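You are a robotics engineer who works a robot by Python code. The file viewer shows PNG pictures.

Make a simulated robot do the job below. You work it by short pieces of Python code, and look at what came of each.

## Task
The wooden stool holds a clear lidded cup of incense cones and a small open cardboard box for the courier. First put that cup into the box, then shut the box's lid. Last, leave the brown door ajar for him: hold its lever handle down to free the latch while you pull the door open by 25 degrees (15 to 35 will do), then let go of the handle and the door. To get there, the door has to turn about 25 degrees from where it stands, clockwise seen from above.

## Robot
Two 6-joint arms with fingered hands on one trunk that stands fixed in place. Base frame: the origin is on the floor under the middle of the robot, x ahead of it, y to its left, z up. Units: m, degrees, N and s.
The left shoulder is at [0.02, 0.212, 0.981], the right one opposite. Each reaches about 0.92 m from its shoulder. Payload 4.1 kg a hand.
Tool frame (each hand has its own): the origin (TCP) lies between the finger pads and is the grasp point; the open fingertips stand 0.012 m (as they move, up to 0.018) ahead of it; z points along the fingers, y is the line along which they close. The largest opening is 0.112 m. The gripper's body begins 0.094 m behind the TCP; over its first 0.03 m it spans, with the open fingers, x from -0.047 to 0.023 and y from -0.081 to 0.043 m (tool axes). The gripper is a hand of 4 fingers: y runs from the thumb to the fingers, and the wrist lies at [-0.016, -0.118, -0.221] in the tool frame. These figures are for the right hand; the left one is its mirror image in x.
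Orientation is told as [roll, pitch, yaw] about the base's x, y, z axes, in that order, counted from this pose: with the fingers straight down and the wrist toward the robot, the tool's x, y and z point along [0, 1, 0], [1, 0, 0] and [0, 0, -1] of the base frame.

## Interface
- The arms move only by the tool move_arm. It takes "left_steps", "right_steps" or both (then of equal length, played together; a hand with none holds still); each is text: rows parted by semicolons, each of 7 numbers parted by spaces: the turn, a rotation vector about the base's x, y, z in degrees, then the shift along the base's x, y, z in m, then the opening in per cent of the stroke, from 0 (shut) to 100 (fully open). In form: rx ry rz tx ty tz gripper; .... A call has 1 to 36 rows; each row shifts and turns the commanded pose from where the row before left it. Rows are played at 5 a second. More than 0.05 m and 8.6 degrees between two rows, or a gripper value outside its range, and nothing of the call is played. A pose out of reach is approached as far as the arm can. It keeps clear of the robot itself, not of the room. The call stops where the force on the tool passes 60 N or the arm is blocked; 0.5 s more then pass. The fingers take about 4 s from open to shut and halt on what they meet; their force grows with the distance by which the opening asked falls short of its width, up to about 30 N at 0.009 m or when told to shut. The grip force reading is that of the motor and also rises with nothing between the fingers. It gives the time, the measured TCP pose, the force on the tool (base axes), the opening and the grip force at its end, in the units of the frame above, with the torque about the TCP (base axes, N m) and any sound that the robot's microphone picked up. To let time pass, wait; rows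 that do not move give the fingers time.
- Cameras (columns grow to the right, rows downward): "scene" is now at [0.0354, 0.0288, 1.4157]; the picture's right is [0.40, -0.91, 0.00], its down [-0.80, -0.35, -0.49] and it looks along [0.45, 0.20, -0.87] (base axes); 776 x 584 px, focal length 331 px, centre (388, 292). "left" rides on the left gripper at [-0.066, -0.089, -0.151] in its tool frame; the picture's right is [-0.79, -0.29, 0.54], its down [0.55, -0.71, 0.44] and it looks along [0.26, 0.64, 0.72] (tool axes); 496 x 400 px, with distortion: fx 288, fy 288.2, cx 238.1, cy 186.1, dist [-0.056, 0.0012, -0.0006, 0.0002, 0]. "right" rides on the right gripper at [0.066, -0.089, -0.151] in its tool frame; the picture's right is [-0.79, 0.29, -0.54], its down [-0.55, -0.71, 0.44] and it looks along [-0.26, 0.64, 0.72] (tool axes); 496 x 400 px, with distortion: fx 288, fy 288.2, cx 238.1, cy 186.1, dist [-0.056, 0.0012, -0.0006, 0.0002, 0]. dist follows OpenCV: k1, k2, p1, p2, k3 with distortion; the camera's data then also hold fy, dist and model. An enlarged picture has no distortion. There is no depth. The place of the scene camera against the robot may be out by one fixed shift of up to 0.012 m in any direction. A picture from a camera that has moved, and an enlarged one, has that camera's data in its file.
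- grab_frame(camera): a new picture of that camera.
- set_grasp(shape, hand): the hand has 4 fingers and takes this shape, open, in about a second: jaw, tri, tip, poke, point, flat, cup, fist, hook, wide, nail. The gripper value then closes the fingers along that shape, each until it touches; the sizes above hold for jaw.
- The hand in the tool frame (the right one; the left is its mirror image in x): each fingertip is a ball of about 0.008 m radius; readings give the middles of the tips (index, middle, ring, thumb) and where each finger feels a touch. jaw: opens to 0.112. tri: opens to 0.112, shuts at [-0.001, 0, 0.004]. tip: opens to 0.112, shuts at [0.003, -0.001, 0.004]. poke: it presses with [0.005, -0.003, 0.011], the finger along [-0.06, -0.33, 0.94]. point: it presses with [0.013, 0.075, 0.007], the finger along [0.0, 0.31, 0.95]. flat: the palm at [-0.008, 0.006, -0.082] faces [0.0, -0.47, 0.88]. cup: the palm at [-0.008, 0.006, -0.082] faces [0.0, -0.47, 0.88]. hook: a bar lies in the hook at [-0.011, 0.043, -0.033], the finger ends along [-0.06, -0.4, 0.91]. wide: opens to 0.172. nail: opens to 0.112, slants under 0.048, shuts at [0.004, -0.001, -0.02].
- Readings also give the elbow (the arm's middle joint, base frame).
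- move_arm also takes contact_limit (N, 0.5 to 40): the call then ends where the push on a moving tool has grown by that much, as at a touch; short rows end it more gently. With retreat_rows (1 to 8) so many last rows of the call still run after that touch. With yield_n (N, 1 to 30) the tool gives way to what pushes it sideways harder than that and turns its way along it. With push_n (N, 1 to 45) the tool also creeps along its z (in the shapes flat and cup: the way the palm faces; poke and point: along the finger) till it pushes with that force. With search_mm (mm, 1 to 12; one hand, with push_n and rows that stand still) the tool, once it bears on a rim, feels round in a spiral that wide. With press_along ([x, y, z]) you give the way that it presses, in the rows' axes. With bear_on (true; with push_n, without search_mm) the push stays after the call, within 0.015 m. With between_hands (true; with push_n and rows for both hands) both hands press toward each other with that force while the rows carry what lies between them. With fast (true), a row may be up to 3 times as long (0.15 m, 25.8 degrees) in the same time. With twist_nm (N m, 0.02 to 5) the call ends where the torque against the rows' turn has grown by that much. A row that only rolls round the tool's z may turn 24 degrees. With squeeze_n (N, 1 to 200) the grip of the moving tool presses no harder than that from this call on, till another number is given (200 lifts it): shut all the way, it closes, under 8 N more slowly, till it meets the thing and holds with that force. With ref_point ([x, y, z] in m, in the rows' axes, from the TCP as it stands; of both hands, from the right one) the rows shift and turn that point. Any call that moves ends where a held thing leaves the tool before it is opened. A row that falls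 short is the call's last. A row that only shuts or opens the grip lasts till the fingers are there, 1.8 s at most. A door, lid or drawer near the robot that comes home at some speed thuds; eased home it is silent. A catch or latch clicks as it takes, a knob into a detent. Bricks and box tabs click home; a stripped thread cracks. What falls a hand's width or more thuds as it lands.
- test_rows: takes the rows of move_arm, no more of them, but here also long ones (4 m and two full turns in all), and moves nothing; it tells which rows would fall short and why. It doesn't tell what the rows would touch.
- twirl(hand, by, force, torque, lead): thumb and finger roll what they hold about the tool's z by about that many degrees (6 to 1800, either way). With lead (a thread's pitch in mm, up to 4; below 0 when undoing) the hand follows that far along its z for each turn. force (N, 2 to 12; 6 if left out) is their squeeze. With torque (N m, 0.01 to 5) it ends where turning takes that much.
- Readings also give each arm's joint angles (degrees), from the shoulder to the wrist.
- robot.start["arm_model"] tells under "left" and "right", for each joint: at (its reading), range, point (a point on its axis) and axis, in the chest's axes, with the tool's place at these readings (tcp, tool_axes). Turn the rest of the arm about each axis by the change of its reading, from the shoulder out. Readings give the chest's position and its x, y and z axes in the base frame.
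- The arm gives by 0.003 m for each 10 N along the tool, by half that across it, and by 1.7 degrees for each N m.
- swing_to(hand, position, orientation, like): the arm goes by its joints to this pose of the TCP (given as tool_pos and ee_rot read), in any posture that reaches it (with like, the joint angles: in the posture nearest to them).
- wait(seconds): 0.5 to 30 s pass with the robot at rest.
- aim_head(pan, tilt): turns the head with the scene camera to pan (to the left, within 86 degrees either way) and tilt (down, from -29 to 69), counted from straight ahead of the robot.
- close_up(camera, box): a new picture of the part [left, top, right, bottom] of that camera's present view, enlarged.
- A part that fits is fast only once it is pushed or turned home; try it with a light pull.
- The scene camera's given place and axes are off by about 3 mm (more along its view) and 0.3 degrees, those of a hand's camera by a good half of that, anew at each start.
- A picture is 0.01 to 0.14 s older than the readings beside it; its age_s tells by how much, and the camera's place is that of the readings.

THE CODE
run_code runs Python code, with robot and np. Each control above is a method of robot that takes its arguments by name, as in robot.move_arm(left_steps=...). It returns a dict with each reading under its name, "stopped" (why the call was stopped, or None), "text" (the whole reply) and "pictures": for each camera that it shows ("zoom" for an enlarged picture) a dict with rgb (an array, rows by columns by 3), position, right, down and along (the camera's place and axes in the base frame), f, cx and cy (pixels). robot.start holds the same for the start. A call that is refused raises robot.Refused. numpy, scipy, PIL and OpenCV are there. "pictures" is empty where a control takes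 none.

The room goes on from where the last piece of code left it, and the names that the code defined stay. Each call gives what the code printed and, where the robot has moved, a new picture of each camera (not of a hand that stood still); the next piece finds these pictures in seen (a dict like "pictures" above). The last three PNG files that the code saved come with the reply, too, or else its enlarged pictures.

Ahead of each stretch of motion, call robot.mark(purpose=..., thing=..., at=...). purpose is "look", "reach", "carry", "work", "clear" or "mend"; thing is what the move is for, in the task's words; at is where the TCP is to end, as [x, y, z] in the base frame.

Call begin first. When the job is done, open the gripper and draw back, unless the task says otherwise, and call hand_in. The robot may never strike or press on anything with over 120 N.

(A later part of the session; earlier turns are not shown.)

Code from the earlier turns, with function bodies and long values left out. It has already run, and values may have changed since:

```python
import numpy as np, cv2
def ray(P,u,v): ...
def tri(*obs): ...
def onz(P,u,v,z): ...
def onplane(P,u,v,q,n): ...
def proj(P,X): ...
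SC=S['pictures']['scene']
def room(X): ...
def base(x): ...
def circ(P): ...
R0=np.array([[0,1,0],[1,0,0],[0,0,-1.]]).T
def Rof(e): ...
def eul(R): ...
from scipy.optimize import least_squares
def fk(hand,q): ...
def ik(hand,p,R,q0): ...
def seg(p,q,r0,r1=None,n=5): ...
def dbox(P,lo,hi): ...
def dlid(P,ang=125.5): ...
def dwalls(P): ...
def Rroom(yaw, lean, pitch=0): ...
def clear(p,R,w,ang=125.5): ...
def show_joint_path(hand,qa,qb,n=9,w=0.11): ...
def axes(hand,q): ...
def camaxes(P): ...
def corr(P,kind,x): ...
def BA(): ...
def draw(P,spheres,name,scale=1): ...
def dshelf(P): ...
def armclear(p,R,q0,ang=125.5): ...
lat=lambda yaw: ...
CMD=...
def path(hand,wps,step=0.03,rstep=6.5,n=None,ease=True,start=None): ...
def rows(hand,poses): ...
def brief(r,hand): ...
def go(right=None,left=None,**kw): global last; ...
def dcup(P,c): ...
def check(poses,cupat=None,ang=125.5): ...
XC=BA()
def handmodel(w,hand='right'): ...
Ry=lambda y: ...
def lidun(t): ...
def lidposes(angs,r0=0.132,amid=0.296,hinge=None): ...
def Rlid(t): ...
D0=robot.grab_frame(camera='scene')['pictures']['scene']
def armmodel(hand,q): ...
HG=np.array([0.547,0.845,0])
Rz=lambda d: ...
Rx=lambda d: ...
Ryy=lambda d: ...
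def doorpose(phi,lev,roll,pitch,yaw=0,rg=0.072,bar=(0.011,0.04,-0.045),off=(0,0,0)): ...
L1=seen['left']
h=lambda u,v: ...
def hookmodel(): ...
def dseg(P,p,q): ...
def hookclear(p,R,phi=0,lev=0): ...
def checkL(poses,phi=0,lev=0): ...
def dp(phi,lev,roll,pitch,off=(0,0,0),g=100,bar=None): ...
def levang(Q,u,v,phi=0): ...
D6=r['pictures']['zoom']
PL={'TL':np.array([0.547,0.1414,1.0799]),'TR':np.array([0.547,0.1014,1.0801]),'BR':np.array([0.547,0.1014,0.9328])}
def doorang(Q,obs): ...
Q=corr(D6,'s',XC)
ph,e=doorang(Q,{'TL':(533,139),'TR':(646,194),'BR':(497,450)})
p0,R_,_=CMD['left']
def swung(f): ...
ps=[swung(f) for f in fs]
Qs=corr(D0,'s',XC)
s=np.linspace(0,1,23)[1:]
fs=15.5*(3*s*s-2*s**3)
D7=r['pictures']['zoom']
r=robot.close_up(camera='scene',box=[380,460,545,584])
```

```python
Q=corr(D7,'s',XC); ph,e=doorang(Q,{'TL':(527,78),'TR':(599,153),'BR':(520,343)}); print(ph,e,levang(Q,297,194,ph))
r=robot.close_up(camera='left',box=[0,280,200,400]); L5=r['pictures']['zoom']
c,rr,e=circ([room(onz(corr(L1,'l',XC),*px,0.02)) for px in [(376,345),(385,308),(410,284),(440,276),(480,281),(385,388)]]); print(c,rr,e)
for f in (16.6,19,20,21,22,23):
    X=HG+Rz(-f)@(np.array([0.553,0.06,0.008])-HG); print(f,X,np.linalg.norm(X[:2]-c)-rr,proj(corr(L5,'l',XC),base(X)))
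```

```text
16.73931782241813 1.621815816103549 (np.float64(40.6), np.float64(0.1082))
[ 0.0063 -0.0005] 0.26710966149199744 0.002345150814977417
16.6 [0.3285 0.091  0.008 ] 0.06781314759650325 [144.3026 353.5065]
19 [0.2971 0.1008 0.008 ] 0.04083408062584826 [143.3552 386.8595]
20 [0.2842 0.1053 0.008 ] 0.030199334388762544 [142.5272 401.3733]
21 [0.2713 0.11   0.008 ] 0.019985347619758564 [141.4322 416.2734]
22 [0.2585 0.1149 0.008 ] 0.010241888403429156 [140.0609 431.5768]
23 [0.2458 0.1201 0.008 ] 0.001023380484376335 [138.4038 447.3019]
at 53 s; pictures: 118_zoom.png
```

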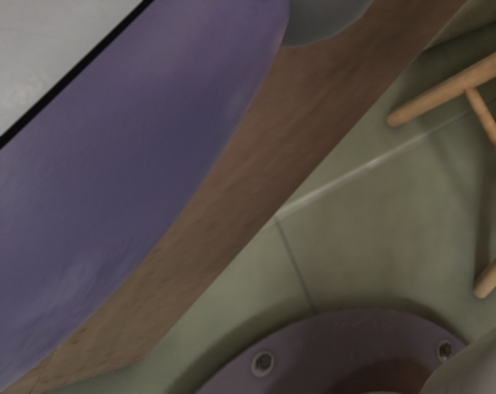

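```python
FE=19.5
s=np.linspace(0,1,11)[1:]; fs=15.5+(FE-15.5)*(3*s*s-2*s**3)
r=go(left=[swung(f) for f in fs])
r=robot.close_up(camera='scene',box=[340,345,560,511]); D7=r['pictures']['zoom']
up=[dp(FE,l,l+9,-8.6) for l in (59,56,52,48,44,40,36,32,28,25,22,19,17)]
def lifted(pitch,off,l=17):
    p,R,_=dp(0,l,l+9,-8.6); k=np.array([0.011,0.081,-0.048]); R2=Rx(-(l+9))@Ryy(-pitch)@R0
    p2=p+R@k-R2@k+np.array(off)
    return (HG+Rz(-FE)@(p2-HG),Rz(-FE)@R2,100)
out=path('left',[lifted(-3,(-0.001,0.008,0.018)),lifted(0,(-0.002,0.022,0.048)),lifted(-2,(-0.006,0.04,0.08)),lifted(-8,(-0.04,0.09,0.11))],start=up[-1],step=0.016,rstep=4)
checkL(up[::3]+out,phi=FE+1.2,lev=0)
print(robot.test_rows(left_steps=rows('left',up+out))['text'])
```

```text
t 55.8 stopped None | tcp [0.2169 0.2006 0.9605] eul [-69.6   2.4 -27.5] F [1.  0.2 3. ] T [ 0.17 -0.21 -0.21] w 0.0396 grip 0.0
    left_shape: hook
    left_fingertips: [[-0.0105, 0.0457, -0.0072], [0.0111, 0.0502, -0.001], [0.0321, 0.0439, -0.0071], [-0.0543, 0.0538, -0.0462]]
    left_touch: [-, [0.0111, 0.081, -0.0481], [0.036, 0.0298, -0.0775], -]
    left_joint angles: [88.2, 6.5, 0.0, 136.8, 38.3, 84.8, -89.4]
    left_elbow: [0.0216, 0.4124, 1.2965]
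    left joints allow a turn about the tool's z of: [50.0, -120.0]
0 [0.217 0.201 0.96 ] [ 88.   5. 137.  38.  84. -88.] e0.000 lever -15.2 (60) door 0.4 arm-door 78
1 [0.221 0.212 0.962] [ 87.  -3. 136.  38.  82. -87.] e0.000 lever -15.9 (82) door 0.6 arm-door 78
2 [0.225 0.224 0.967] [ 86. -13. 135.  37.  79. -86.] e0.000 lever -19.1 (81) door 0.8 arm-door 77
3 [0.228 0.233 0.973] [ 83. -22. 135.  35.  75. -84.] e0.000 lever -20.9 (67) door 0.9 arm-door 77
4 [0.23  0.239 0.979] [ 80. -29. 135.  34.  72. -81.] e0.000 lever -12.9 (67) door 1.0 arm-door 77
5 [0.232 0.24  0.982] [ 83. -28. 135.  35.  73. -84.] e0.000 lever -9.6 (67) door 1.1 arm-door 84
6 [0.233 0.241 0.986] [ 88. -28. 134.  37.  76. -88.] e0.000 lever -6.2 (37) door 1.6 arm-door 94
7 [0.235 0.244 0.994] [ 92. -28. 133.  39.  79. -91.] e0.000 lever 0.1 (38) door 2.0 arm-door 104
8 [0.238 0.249 1.006] [ 95. -28. 131.  40.  82. -92.] e0.000 lever 5.8 (17) door 2.2 arm-door 110
9 [0.24  0.255 1.019] [ 96. -28. 128.  40.  86. -91.] e0.000 lever 6.3 (17) door 3.3 arm-door 113
10 [0.24  0.261 1.032] [ 96. -28. 125.  40.  88. -89.] e0.000 lever 6.1 (53) door 4.8 arm-door 113
11 [0.241 0.269 1.045] [ 96. -28. 122.  39.  90. -87.] e0.000 lever 6.8 (53) door 6.4 arm-door 110
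12 [0.241 0.278 1.055] [ 95. -27. 119.  38.  92. -85.] e0.000 lever 10.4 (53) door 8.9 arm-door 108
13 [0.239 0.288 1.064] [ 95. -26. 116.  37.  94. -84.] e0.000 lever 16.4 (53) door 13.1 arm-door 108
14 [0.236 0.299 1.072] [ 96. -25. 113.  36.  96. -84.] e0.000 lever 24.5 (53) door 18.8 arm-door 109
15 [0.233 0.31  1.078] [ 97. -24. 110.  35.  98. -84.] e0.000 lever 29.3 (35) door 25.2 arm-door 111
16 [0.229 0.32  1.083] [ 98. -23. 108.  34. 100. -84.] e0.000 lever 35.0 (35) door 31.8 arm-door 108
17 [0.226 0.33  1.086] [ 99. -21. 106.  33. 101. -85.] e0.000 lever 40.7 (35) door 37.9 arm-door 106
18 [0.223 0.337 1.089] [100. -20. 104.  32. 102. -85.] e0.000 lever 45.6 (35) door 42.8 arm-door 105
every row is in reach
left fingertips at the last pose, as now bent (base frame): [[0.084, 0.401, 1.095], [0.084, 0.418, 1.079], [0.076, 0.439, 1.076], [0.099, 0.381, 1.147]]
at 56 s; pictures: scene, left, 120_zoom.png
```

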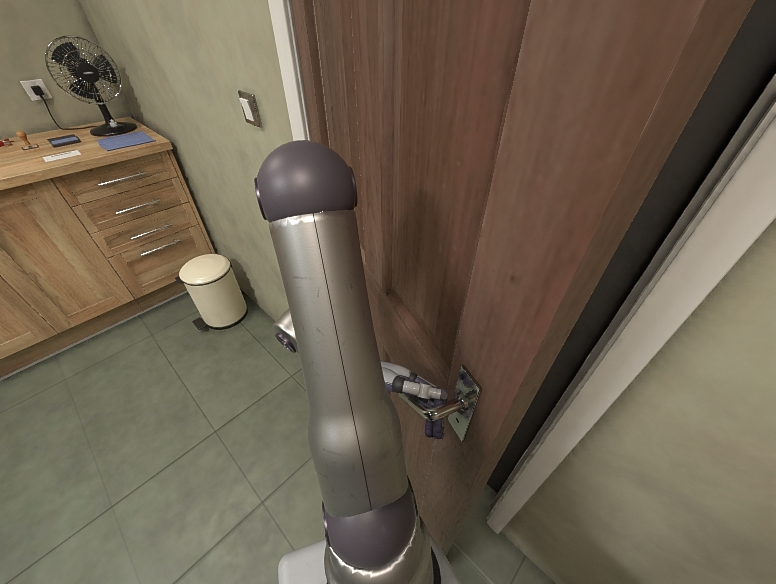

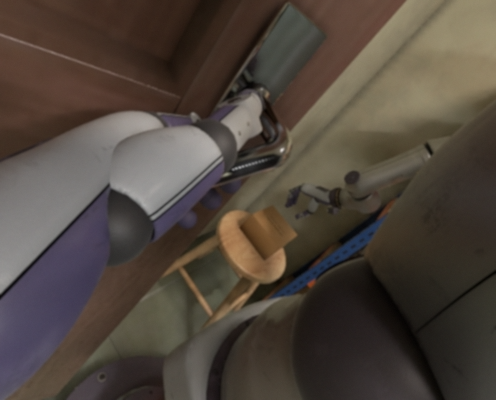

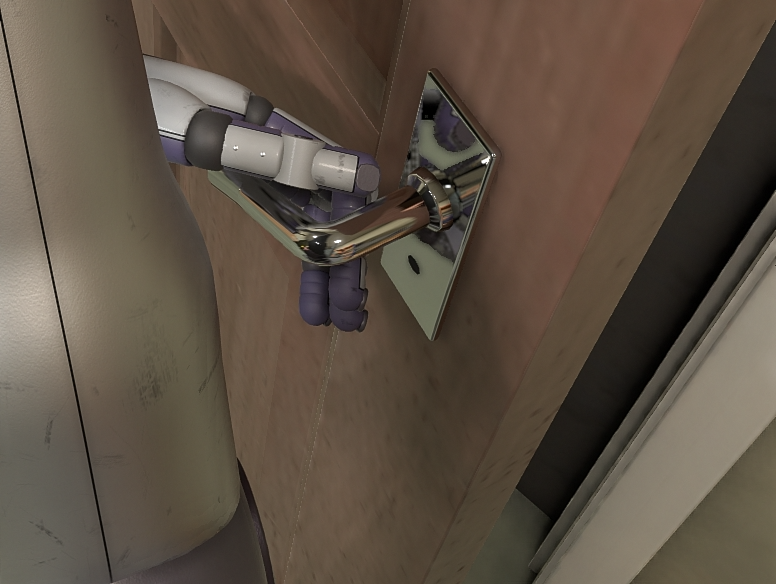

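```python
Q=corr(D7,'s',XC); print(doorang(Q,{'TL':(430,72),'TR':(493,154),'BR':(431,340)}))
robot.mark(purpose='clear',thing='lever handle of the brown door',at=[float(x) for x in base(out[-1][0])])
up=[dp(FE,l,l+9,-8.6) for l in (59,56,52,48,44,40,36,32,28,24,20,17)]
r=go(left=up)
r=robot.close_up(camera='scene',box=[340,345,560,511]); D9=r['pictures']['zoom']
```

```text
(np.float64(20.544128739899044), np.float64(1.7711825844295959))
t 58.7 stopped None | tcp [0.2307 0.2407 0.9801] eul [-26.5   7.6 -23.1] F [ 0.2 -0.1 -0.4] T [0.01 0.   0.  ] w 0.04 grip 0.1
    left_shape: hook
    left_fingertips: [[-0.0105, 0.0457, -0.0072], [0.0106, 0.053, -0.0015], [0.0313, 0.0438, -0.0068], [-0.0543, 0.0538, -0.0462]]
    left_joint angles: [81.3, -28.3, 0.0, 135.0, 33.7, 72.5, -81.8]
    left_elbow: [0.0001, 0.1937, 1.353]
    left joints allow a turn about the tool's z of: [70.0, -20.0]
    heard: thud
at 59 s; pictures: scene, left, 124_zoom.png
```

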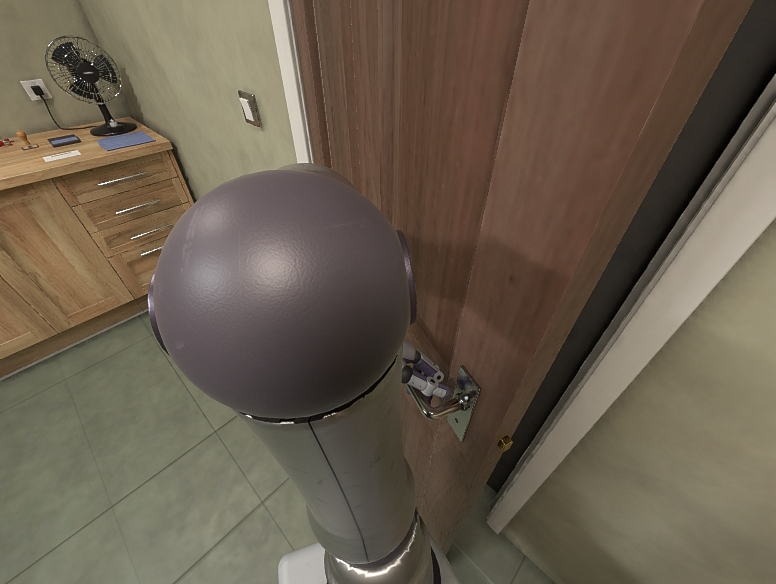

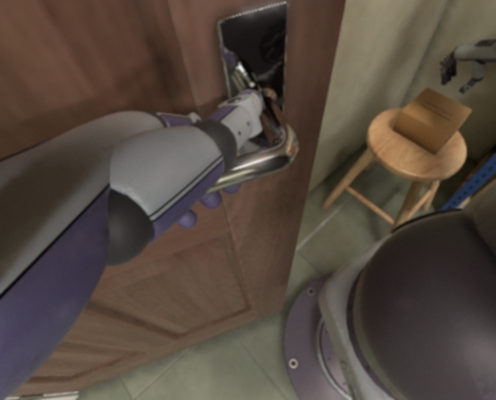

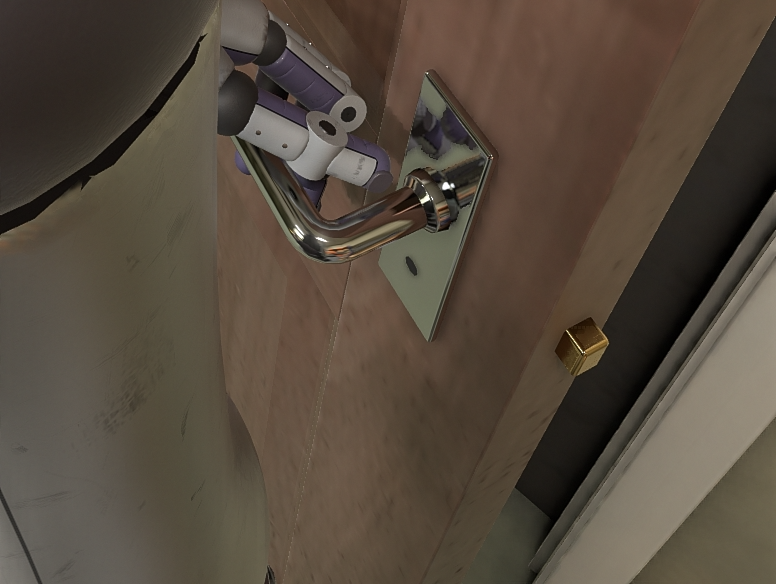

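```python
r=robot.close_up(camera='left',box=[225,255,350,356])
r=robot.close_up(camera='left',box=[345,60,496,182])
```

```text
at 59 s; pictures: 126_zoom.png, 127_zoom.png
```

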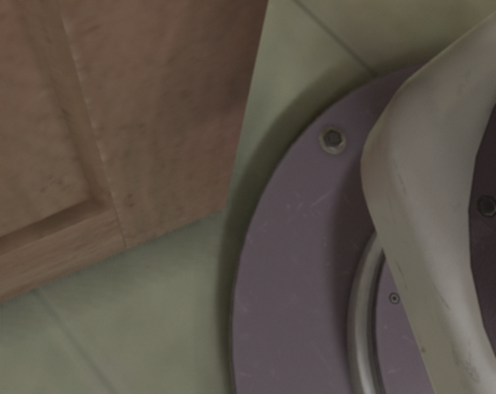

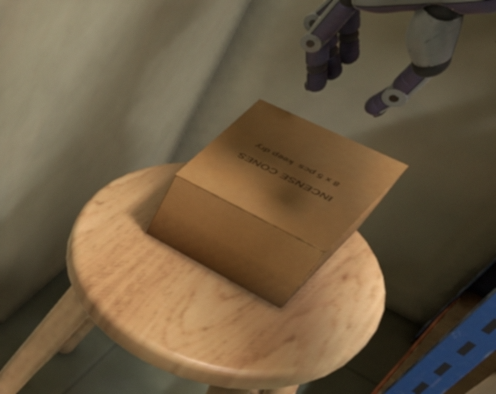

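```python
out=path('left',[lifted(-3,(-0.002,0.008,0.018)),lifted(0,(-0.003,0.022,0.048)),lifted(-2,(-0.007,0.04,0.08)),lifted(-8,(-0.06,0.10,0.115))],step=0.017,rstep=4)
p0r,Rr_,_=CMD['right']
rp=path('right',[(p0r+[0,0.03,0.08],Rr_,100)],n=len(out))
tt=robot.test_rows(left_steps=rows('left',out),right_steps=rows('right',rp))['text']; print(tt)
if 'fall short' not in tt and 'every row' in tt:
    robot.mark(purpose='clear',thing='lever handle of the brown door',at=[float(x) for x in base(out[-1][0])])
    r=go(left=out,right=rp)
    r=robot.close_up(camera='scene',box=[340,345,560,511]); D9=r['pictures']['zoom']
    r=robot.wait(seconds=2); print([l for l in r['text'].split('\n') if 'heard' in l or 'touch' in l])
    r=robot.close_up(camera='scene',box=[340,345,560,511]); D10=r['pictures']['zoom']
```

```text
every row is in reach
left fingertips at the last pose, as now bent (base frame): [[0.063, 0.408, 1.1], [0.065, 0.425, 1.083], [0.055, 0.445, 1.08], [0.078, 0.388, 1.152]]
right fingertips at the last pose, as now bent (base frame): [[0.535, -0.309, 0.689], [0.543, -0.326, 0.693], [0.55, -0.344, 0.7], [0.492, -0.334, 0.692]]
t 62.0 stopped None | tcp [ 0.2992 -0.5278  0.6962] eul [-9.  -0.2 -7. ] F [0.1 0.5 0. ] T [ 0.04  0.01 -0.01] w 0.1071 grip 0.1
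    right_shape: jaw
    right_fingertips: [[0.0109, 0.0629, 0.0047], [-0.0113, 0.0636, 0.0054], [-0.0335, 0.0643, 0.0008], [-0.0006, -0.0634, 0.0022]]
    right_joint angles: [13.1, 43.7, 0.0, 117.8, 5.0, -20.9, -49.5]
    right_elbow: [0.2961, -0.3564, 1.1868]
    left joints allow a turn about the tool's z of: [20.0, -50.0]
    right joints allow a turn about the tool's z of: [230.0, -10.0]
t 62.0 stopped None | tcp [0.2068 0.3543 1.0939] eul [-26.4   6.9 -22.9] F [ 0.4 -0.1  0.2] T [ 0.02 -0.01  0.02] w 0.0399 grip 0.1
    left_shape: hook
    left_fingertips: [[-0.0105, 0.0457, -0.0072], [0.0113, 0.0507, -0.001], [0.0313, 0.0438, -0.0068], [-0.0543, 0.0538, -0.0462]]
    left_joint angles: [107.3, -17.7, 0.0, 101.1, 32.2, 106.1, -91.1]
    left_elbow: [0.0446, 0.2671, 1.3499]
    left joints allow a turn about the tool's z of: [20.0, -50.0]
    right joints allow a turn about the tool's z of: [230.0, -10.0]
[]
at 64 s; pictures: scene, right, left, 130_zoom.png, 132_zoom.png
```

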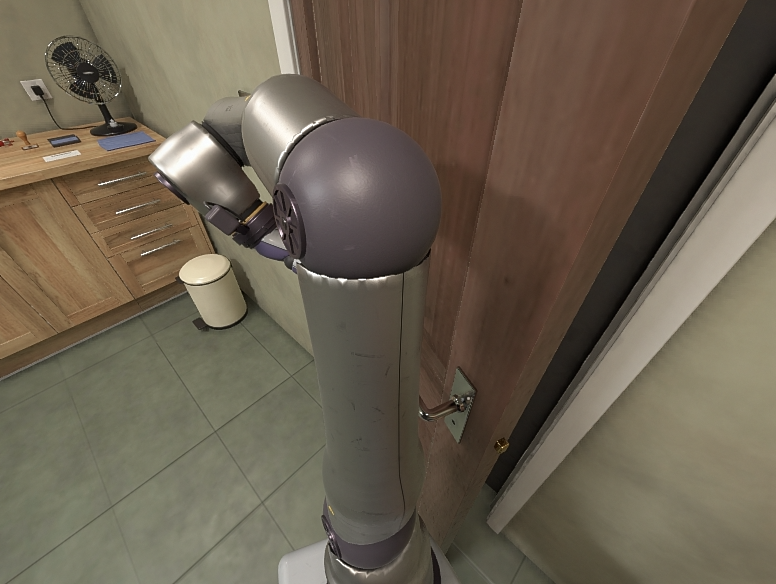

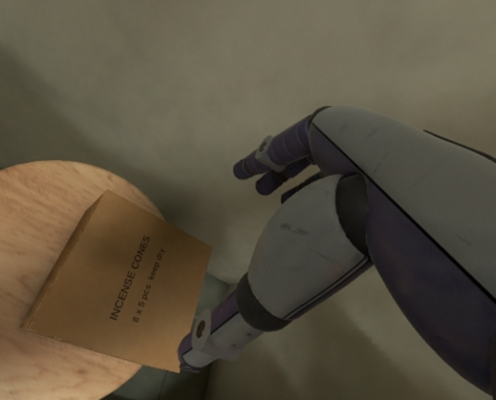

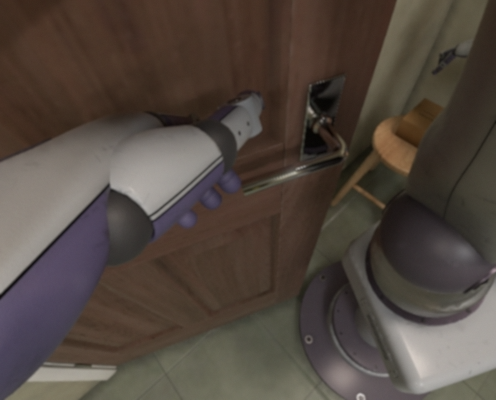

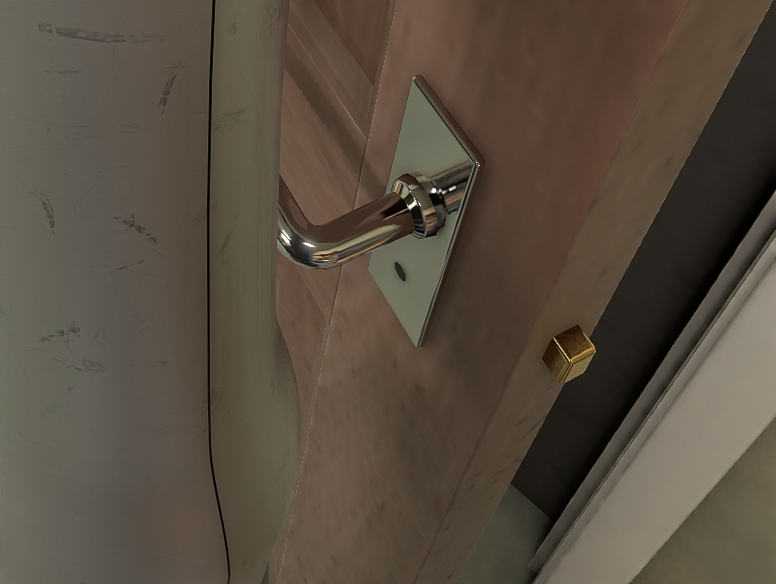

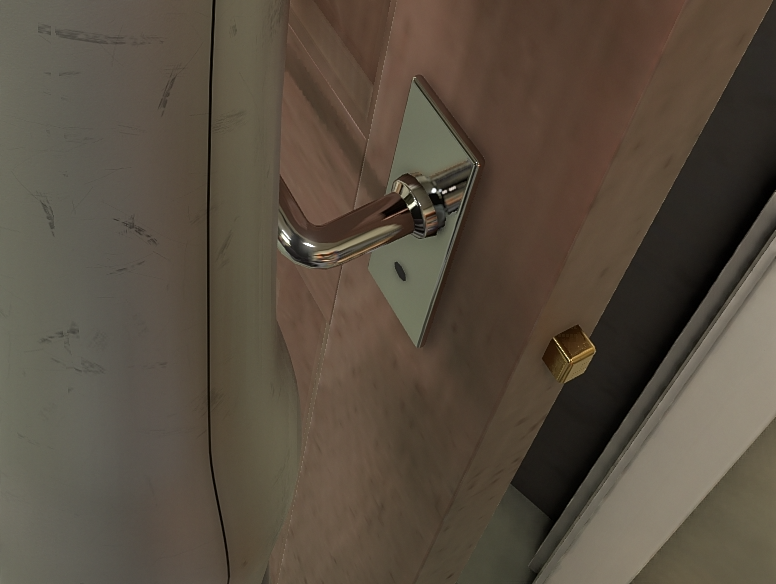

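```python
print(doorang(corr(D10,'s',XC),{'TL':(414,78),'TR':(476,163),'BR':(419,347)}))
r=robot.close_up(camera='left',box=[250,255,362,345])
```

```text
(np.float64(21.09918641437969), np.float64(1.673310955117472))
at 64 s; pictures: 134_zoom.png
```

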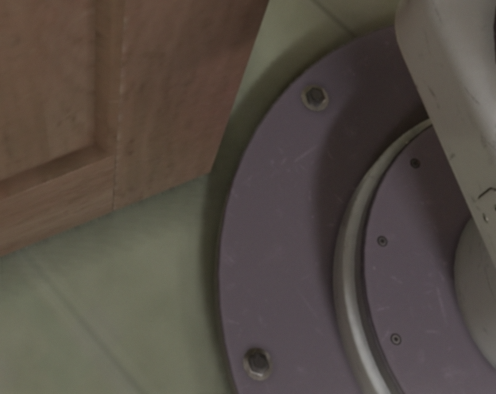

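Request:
hand_in()

```text
Handed in.
```

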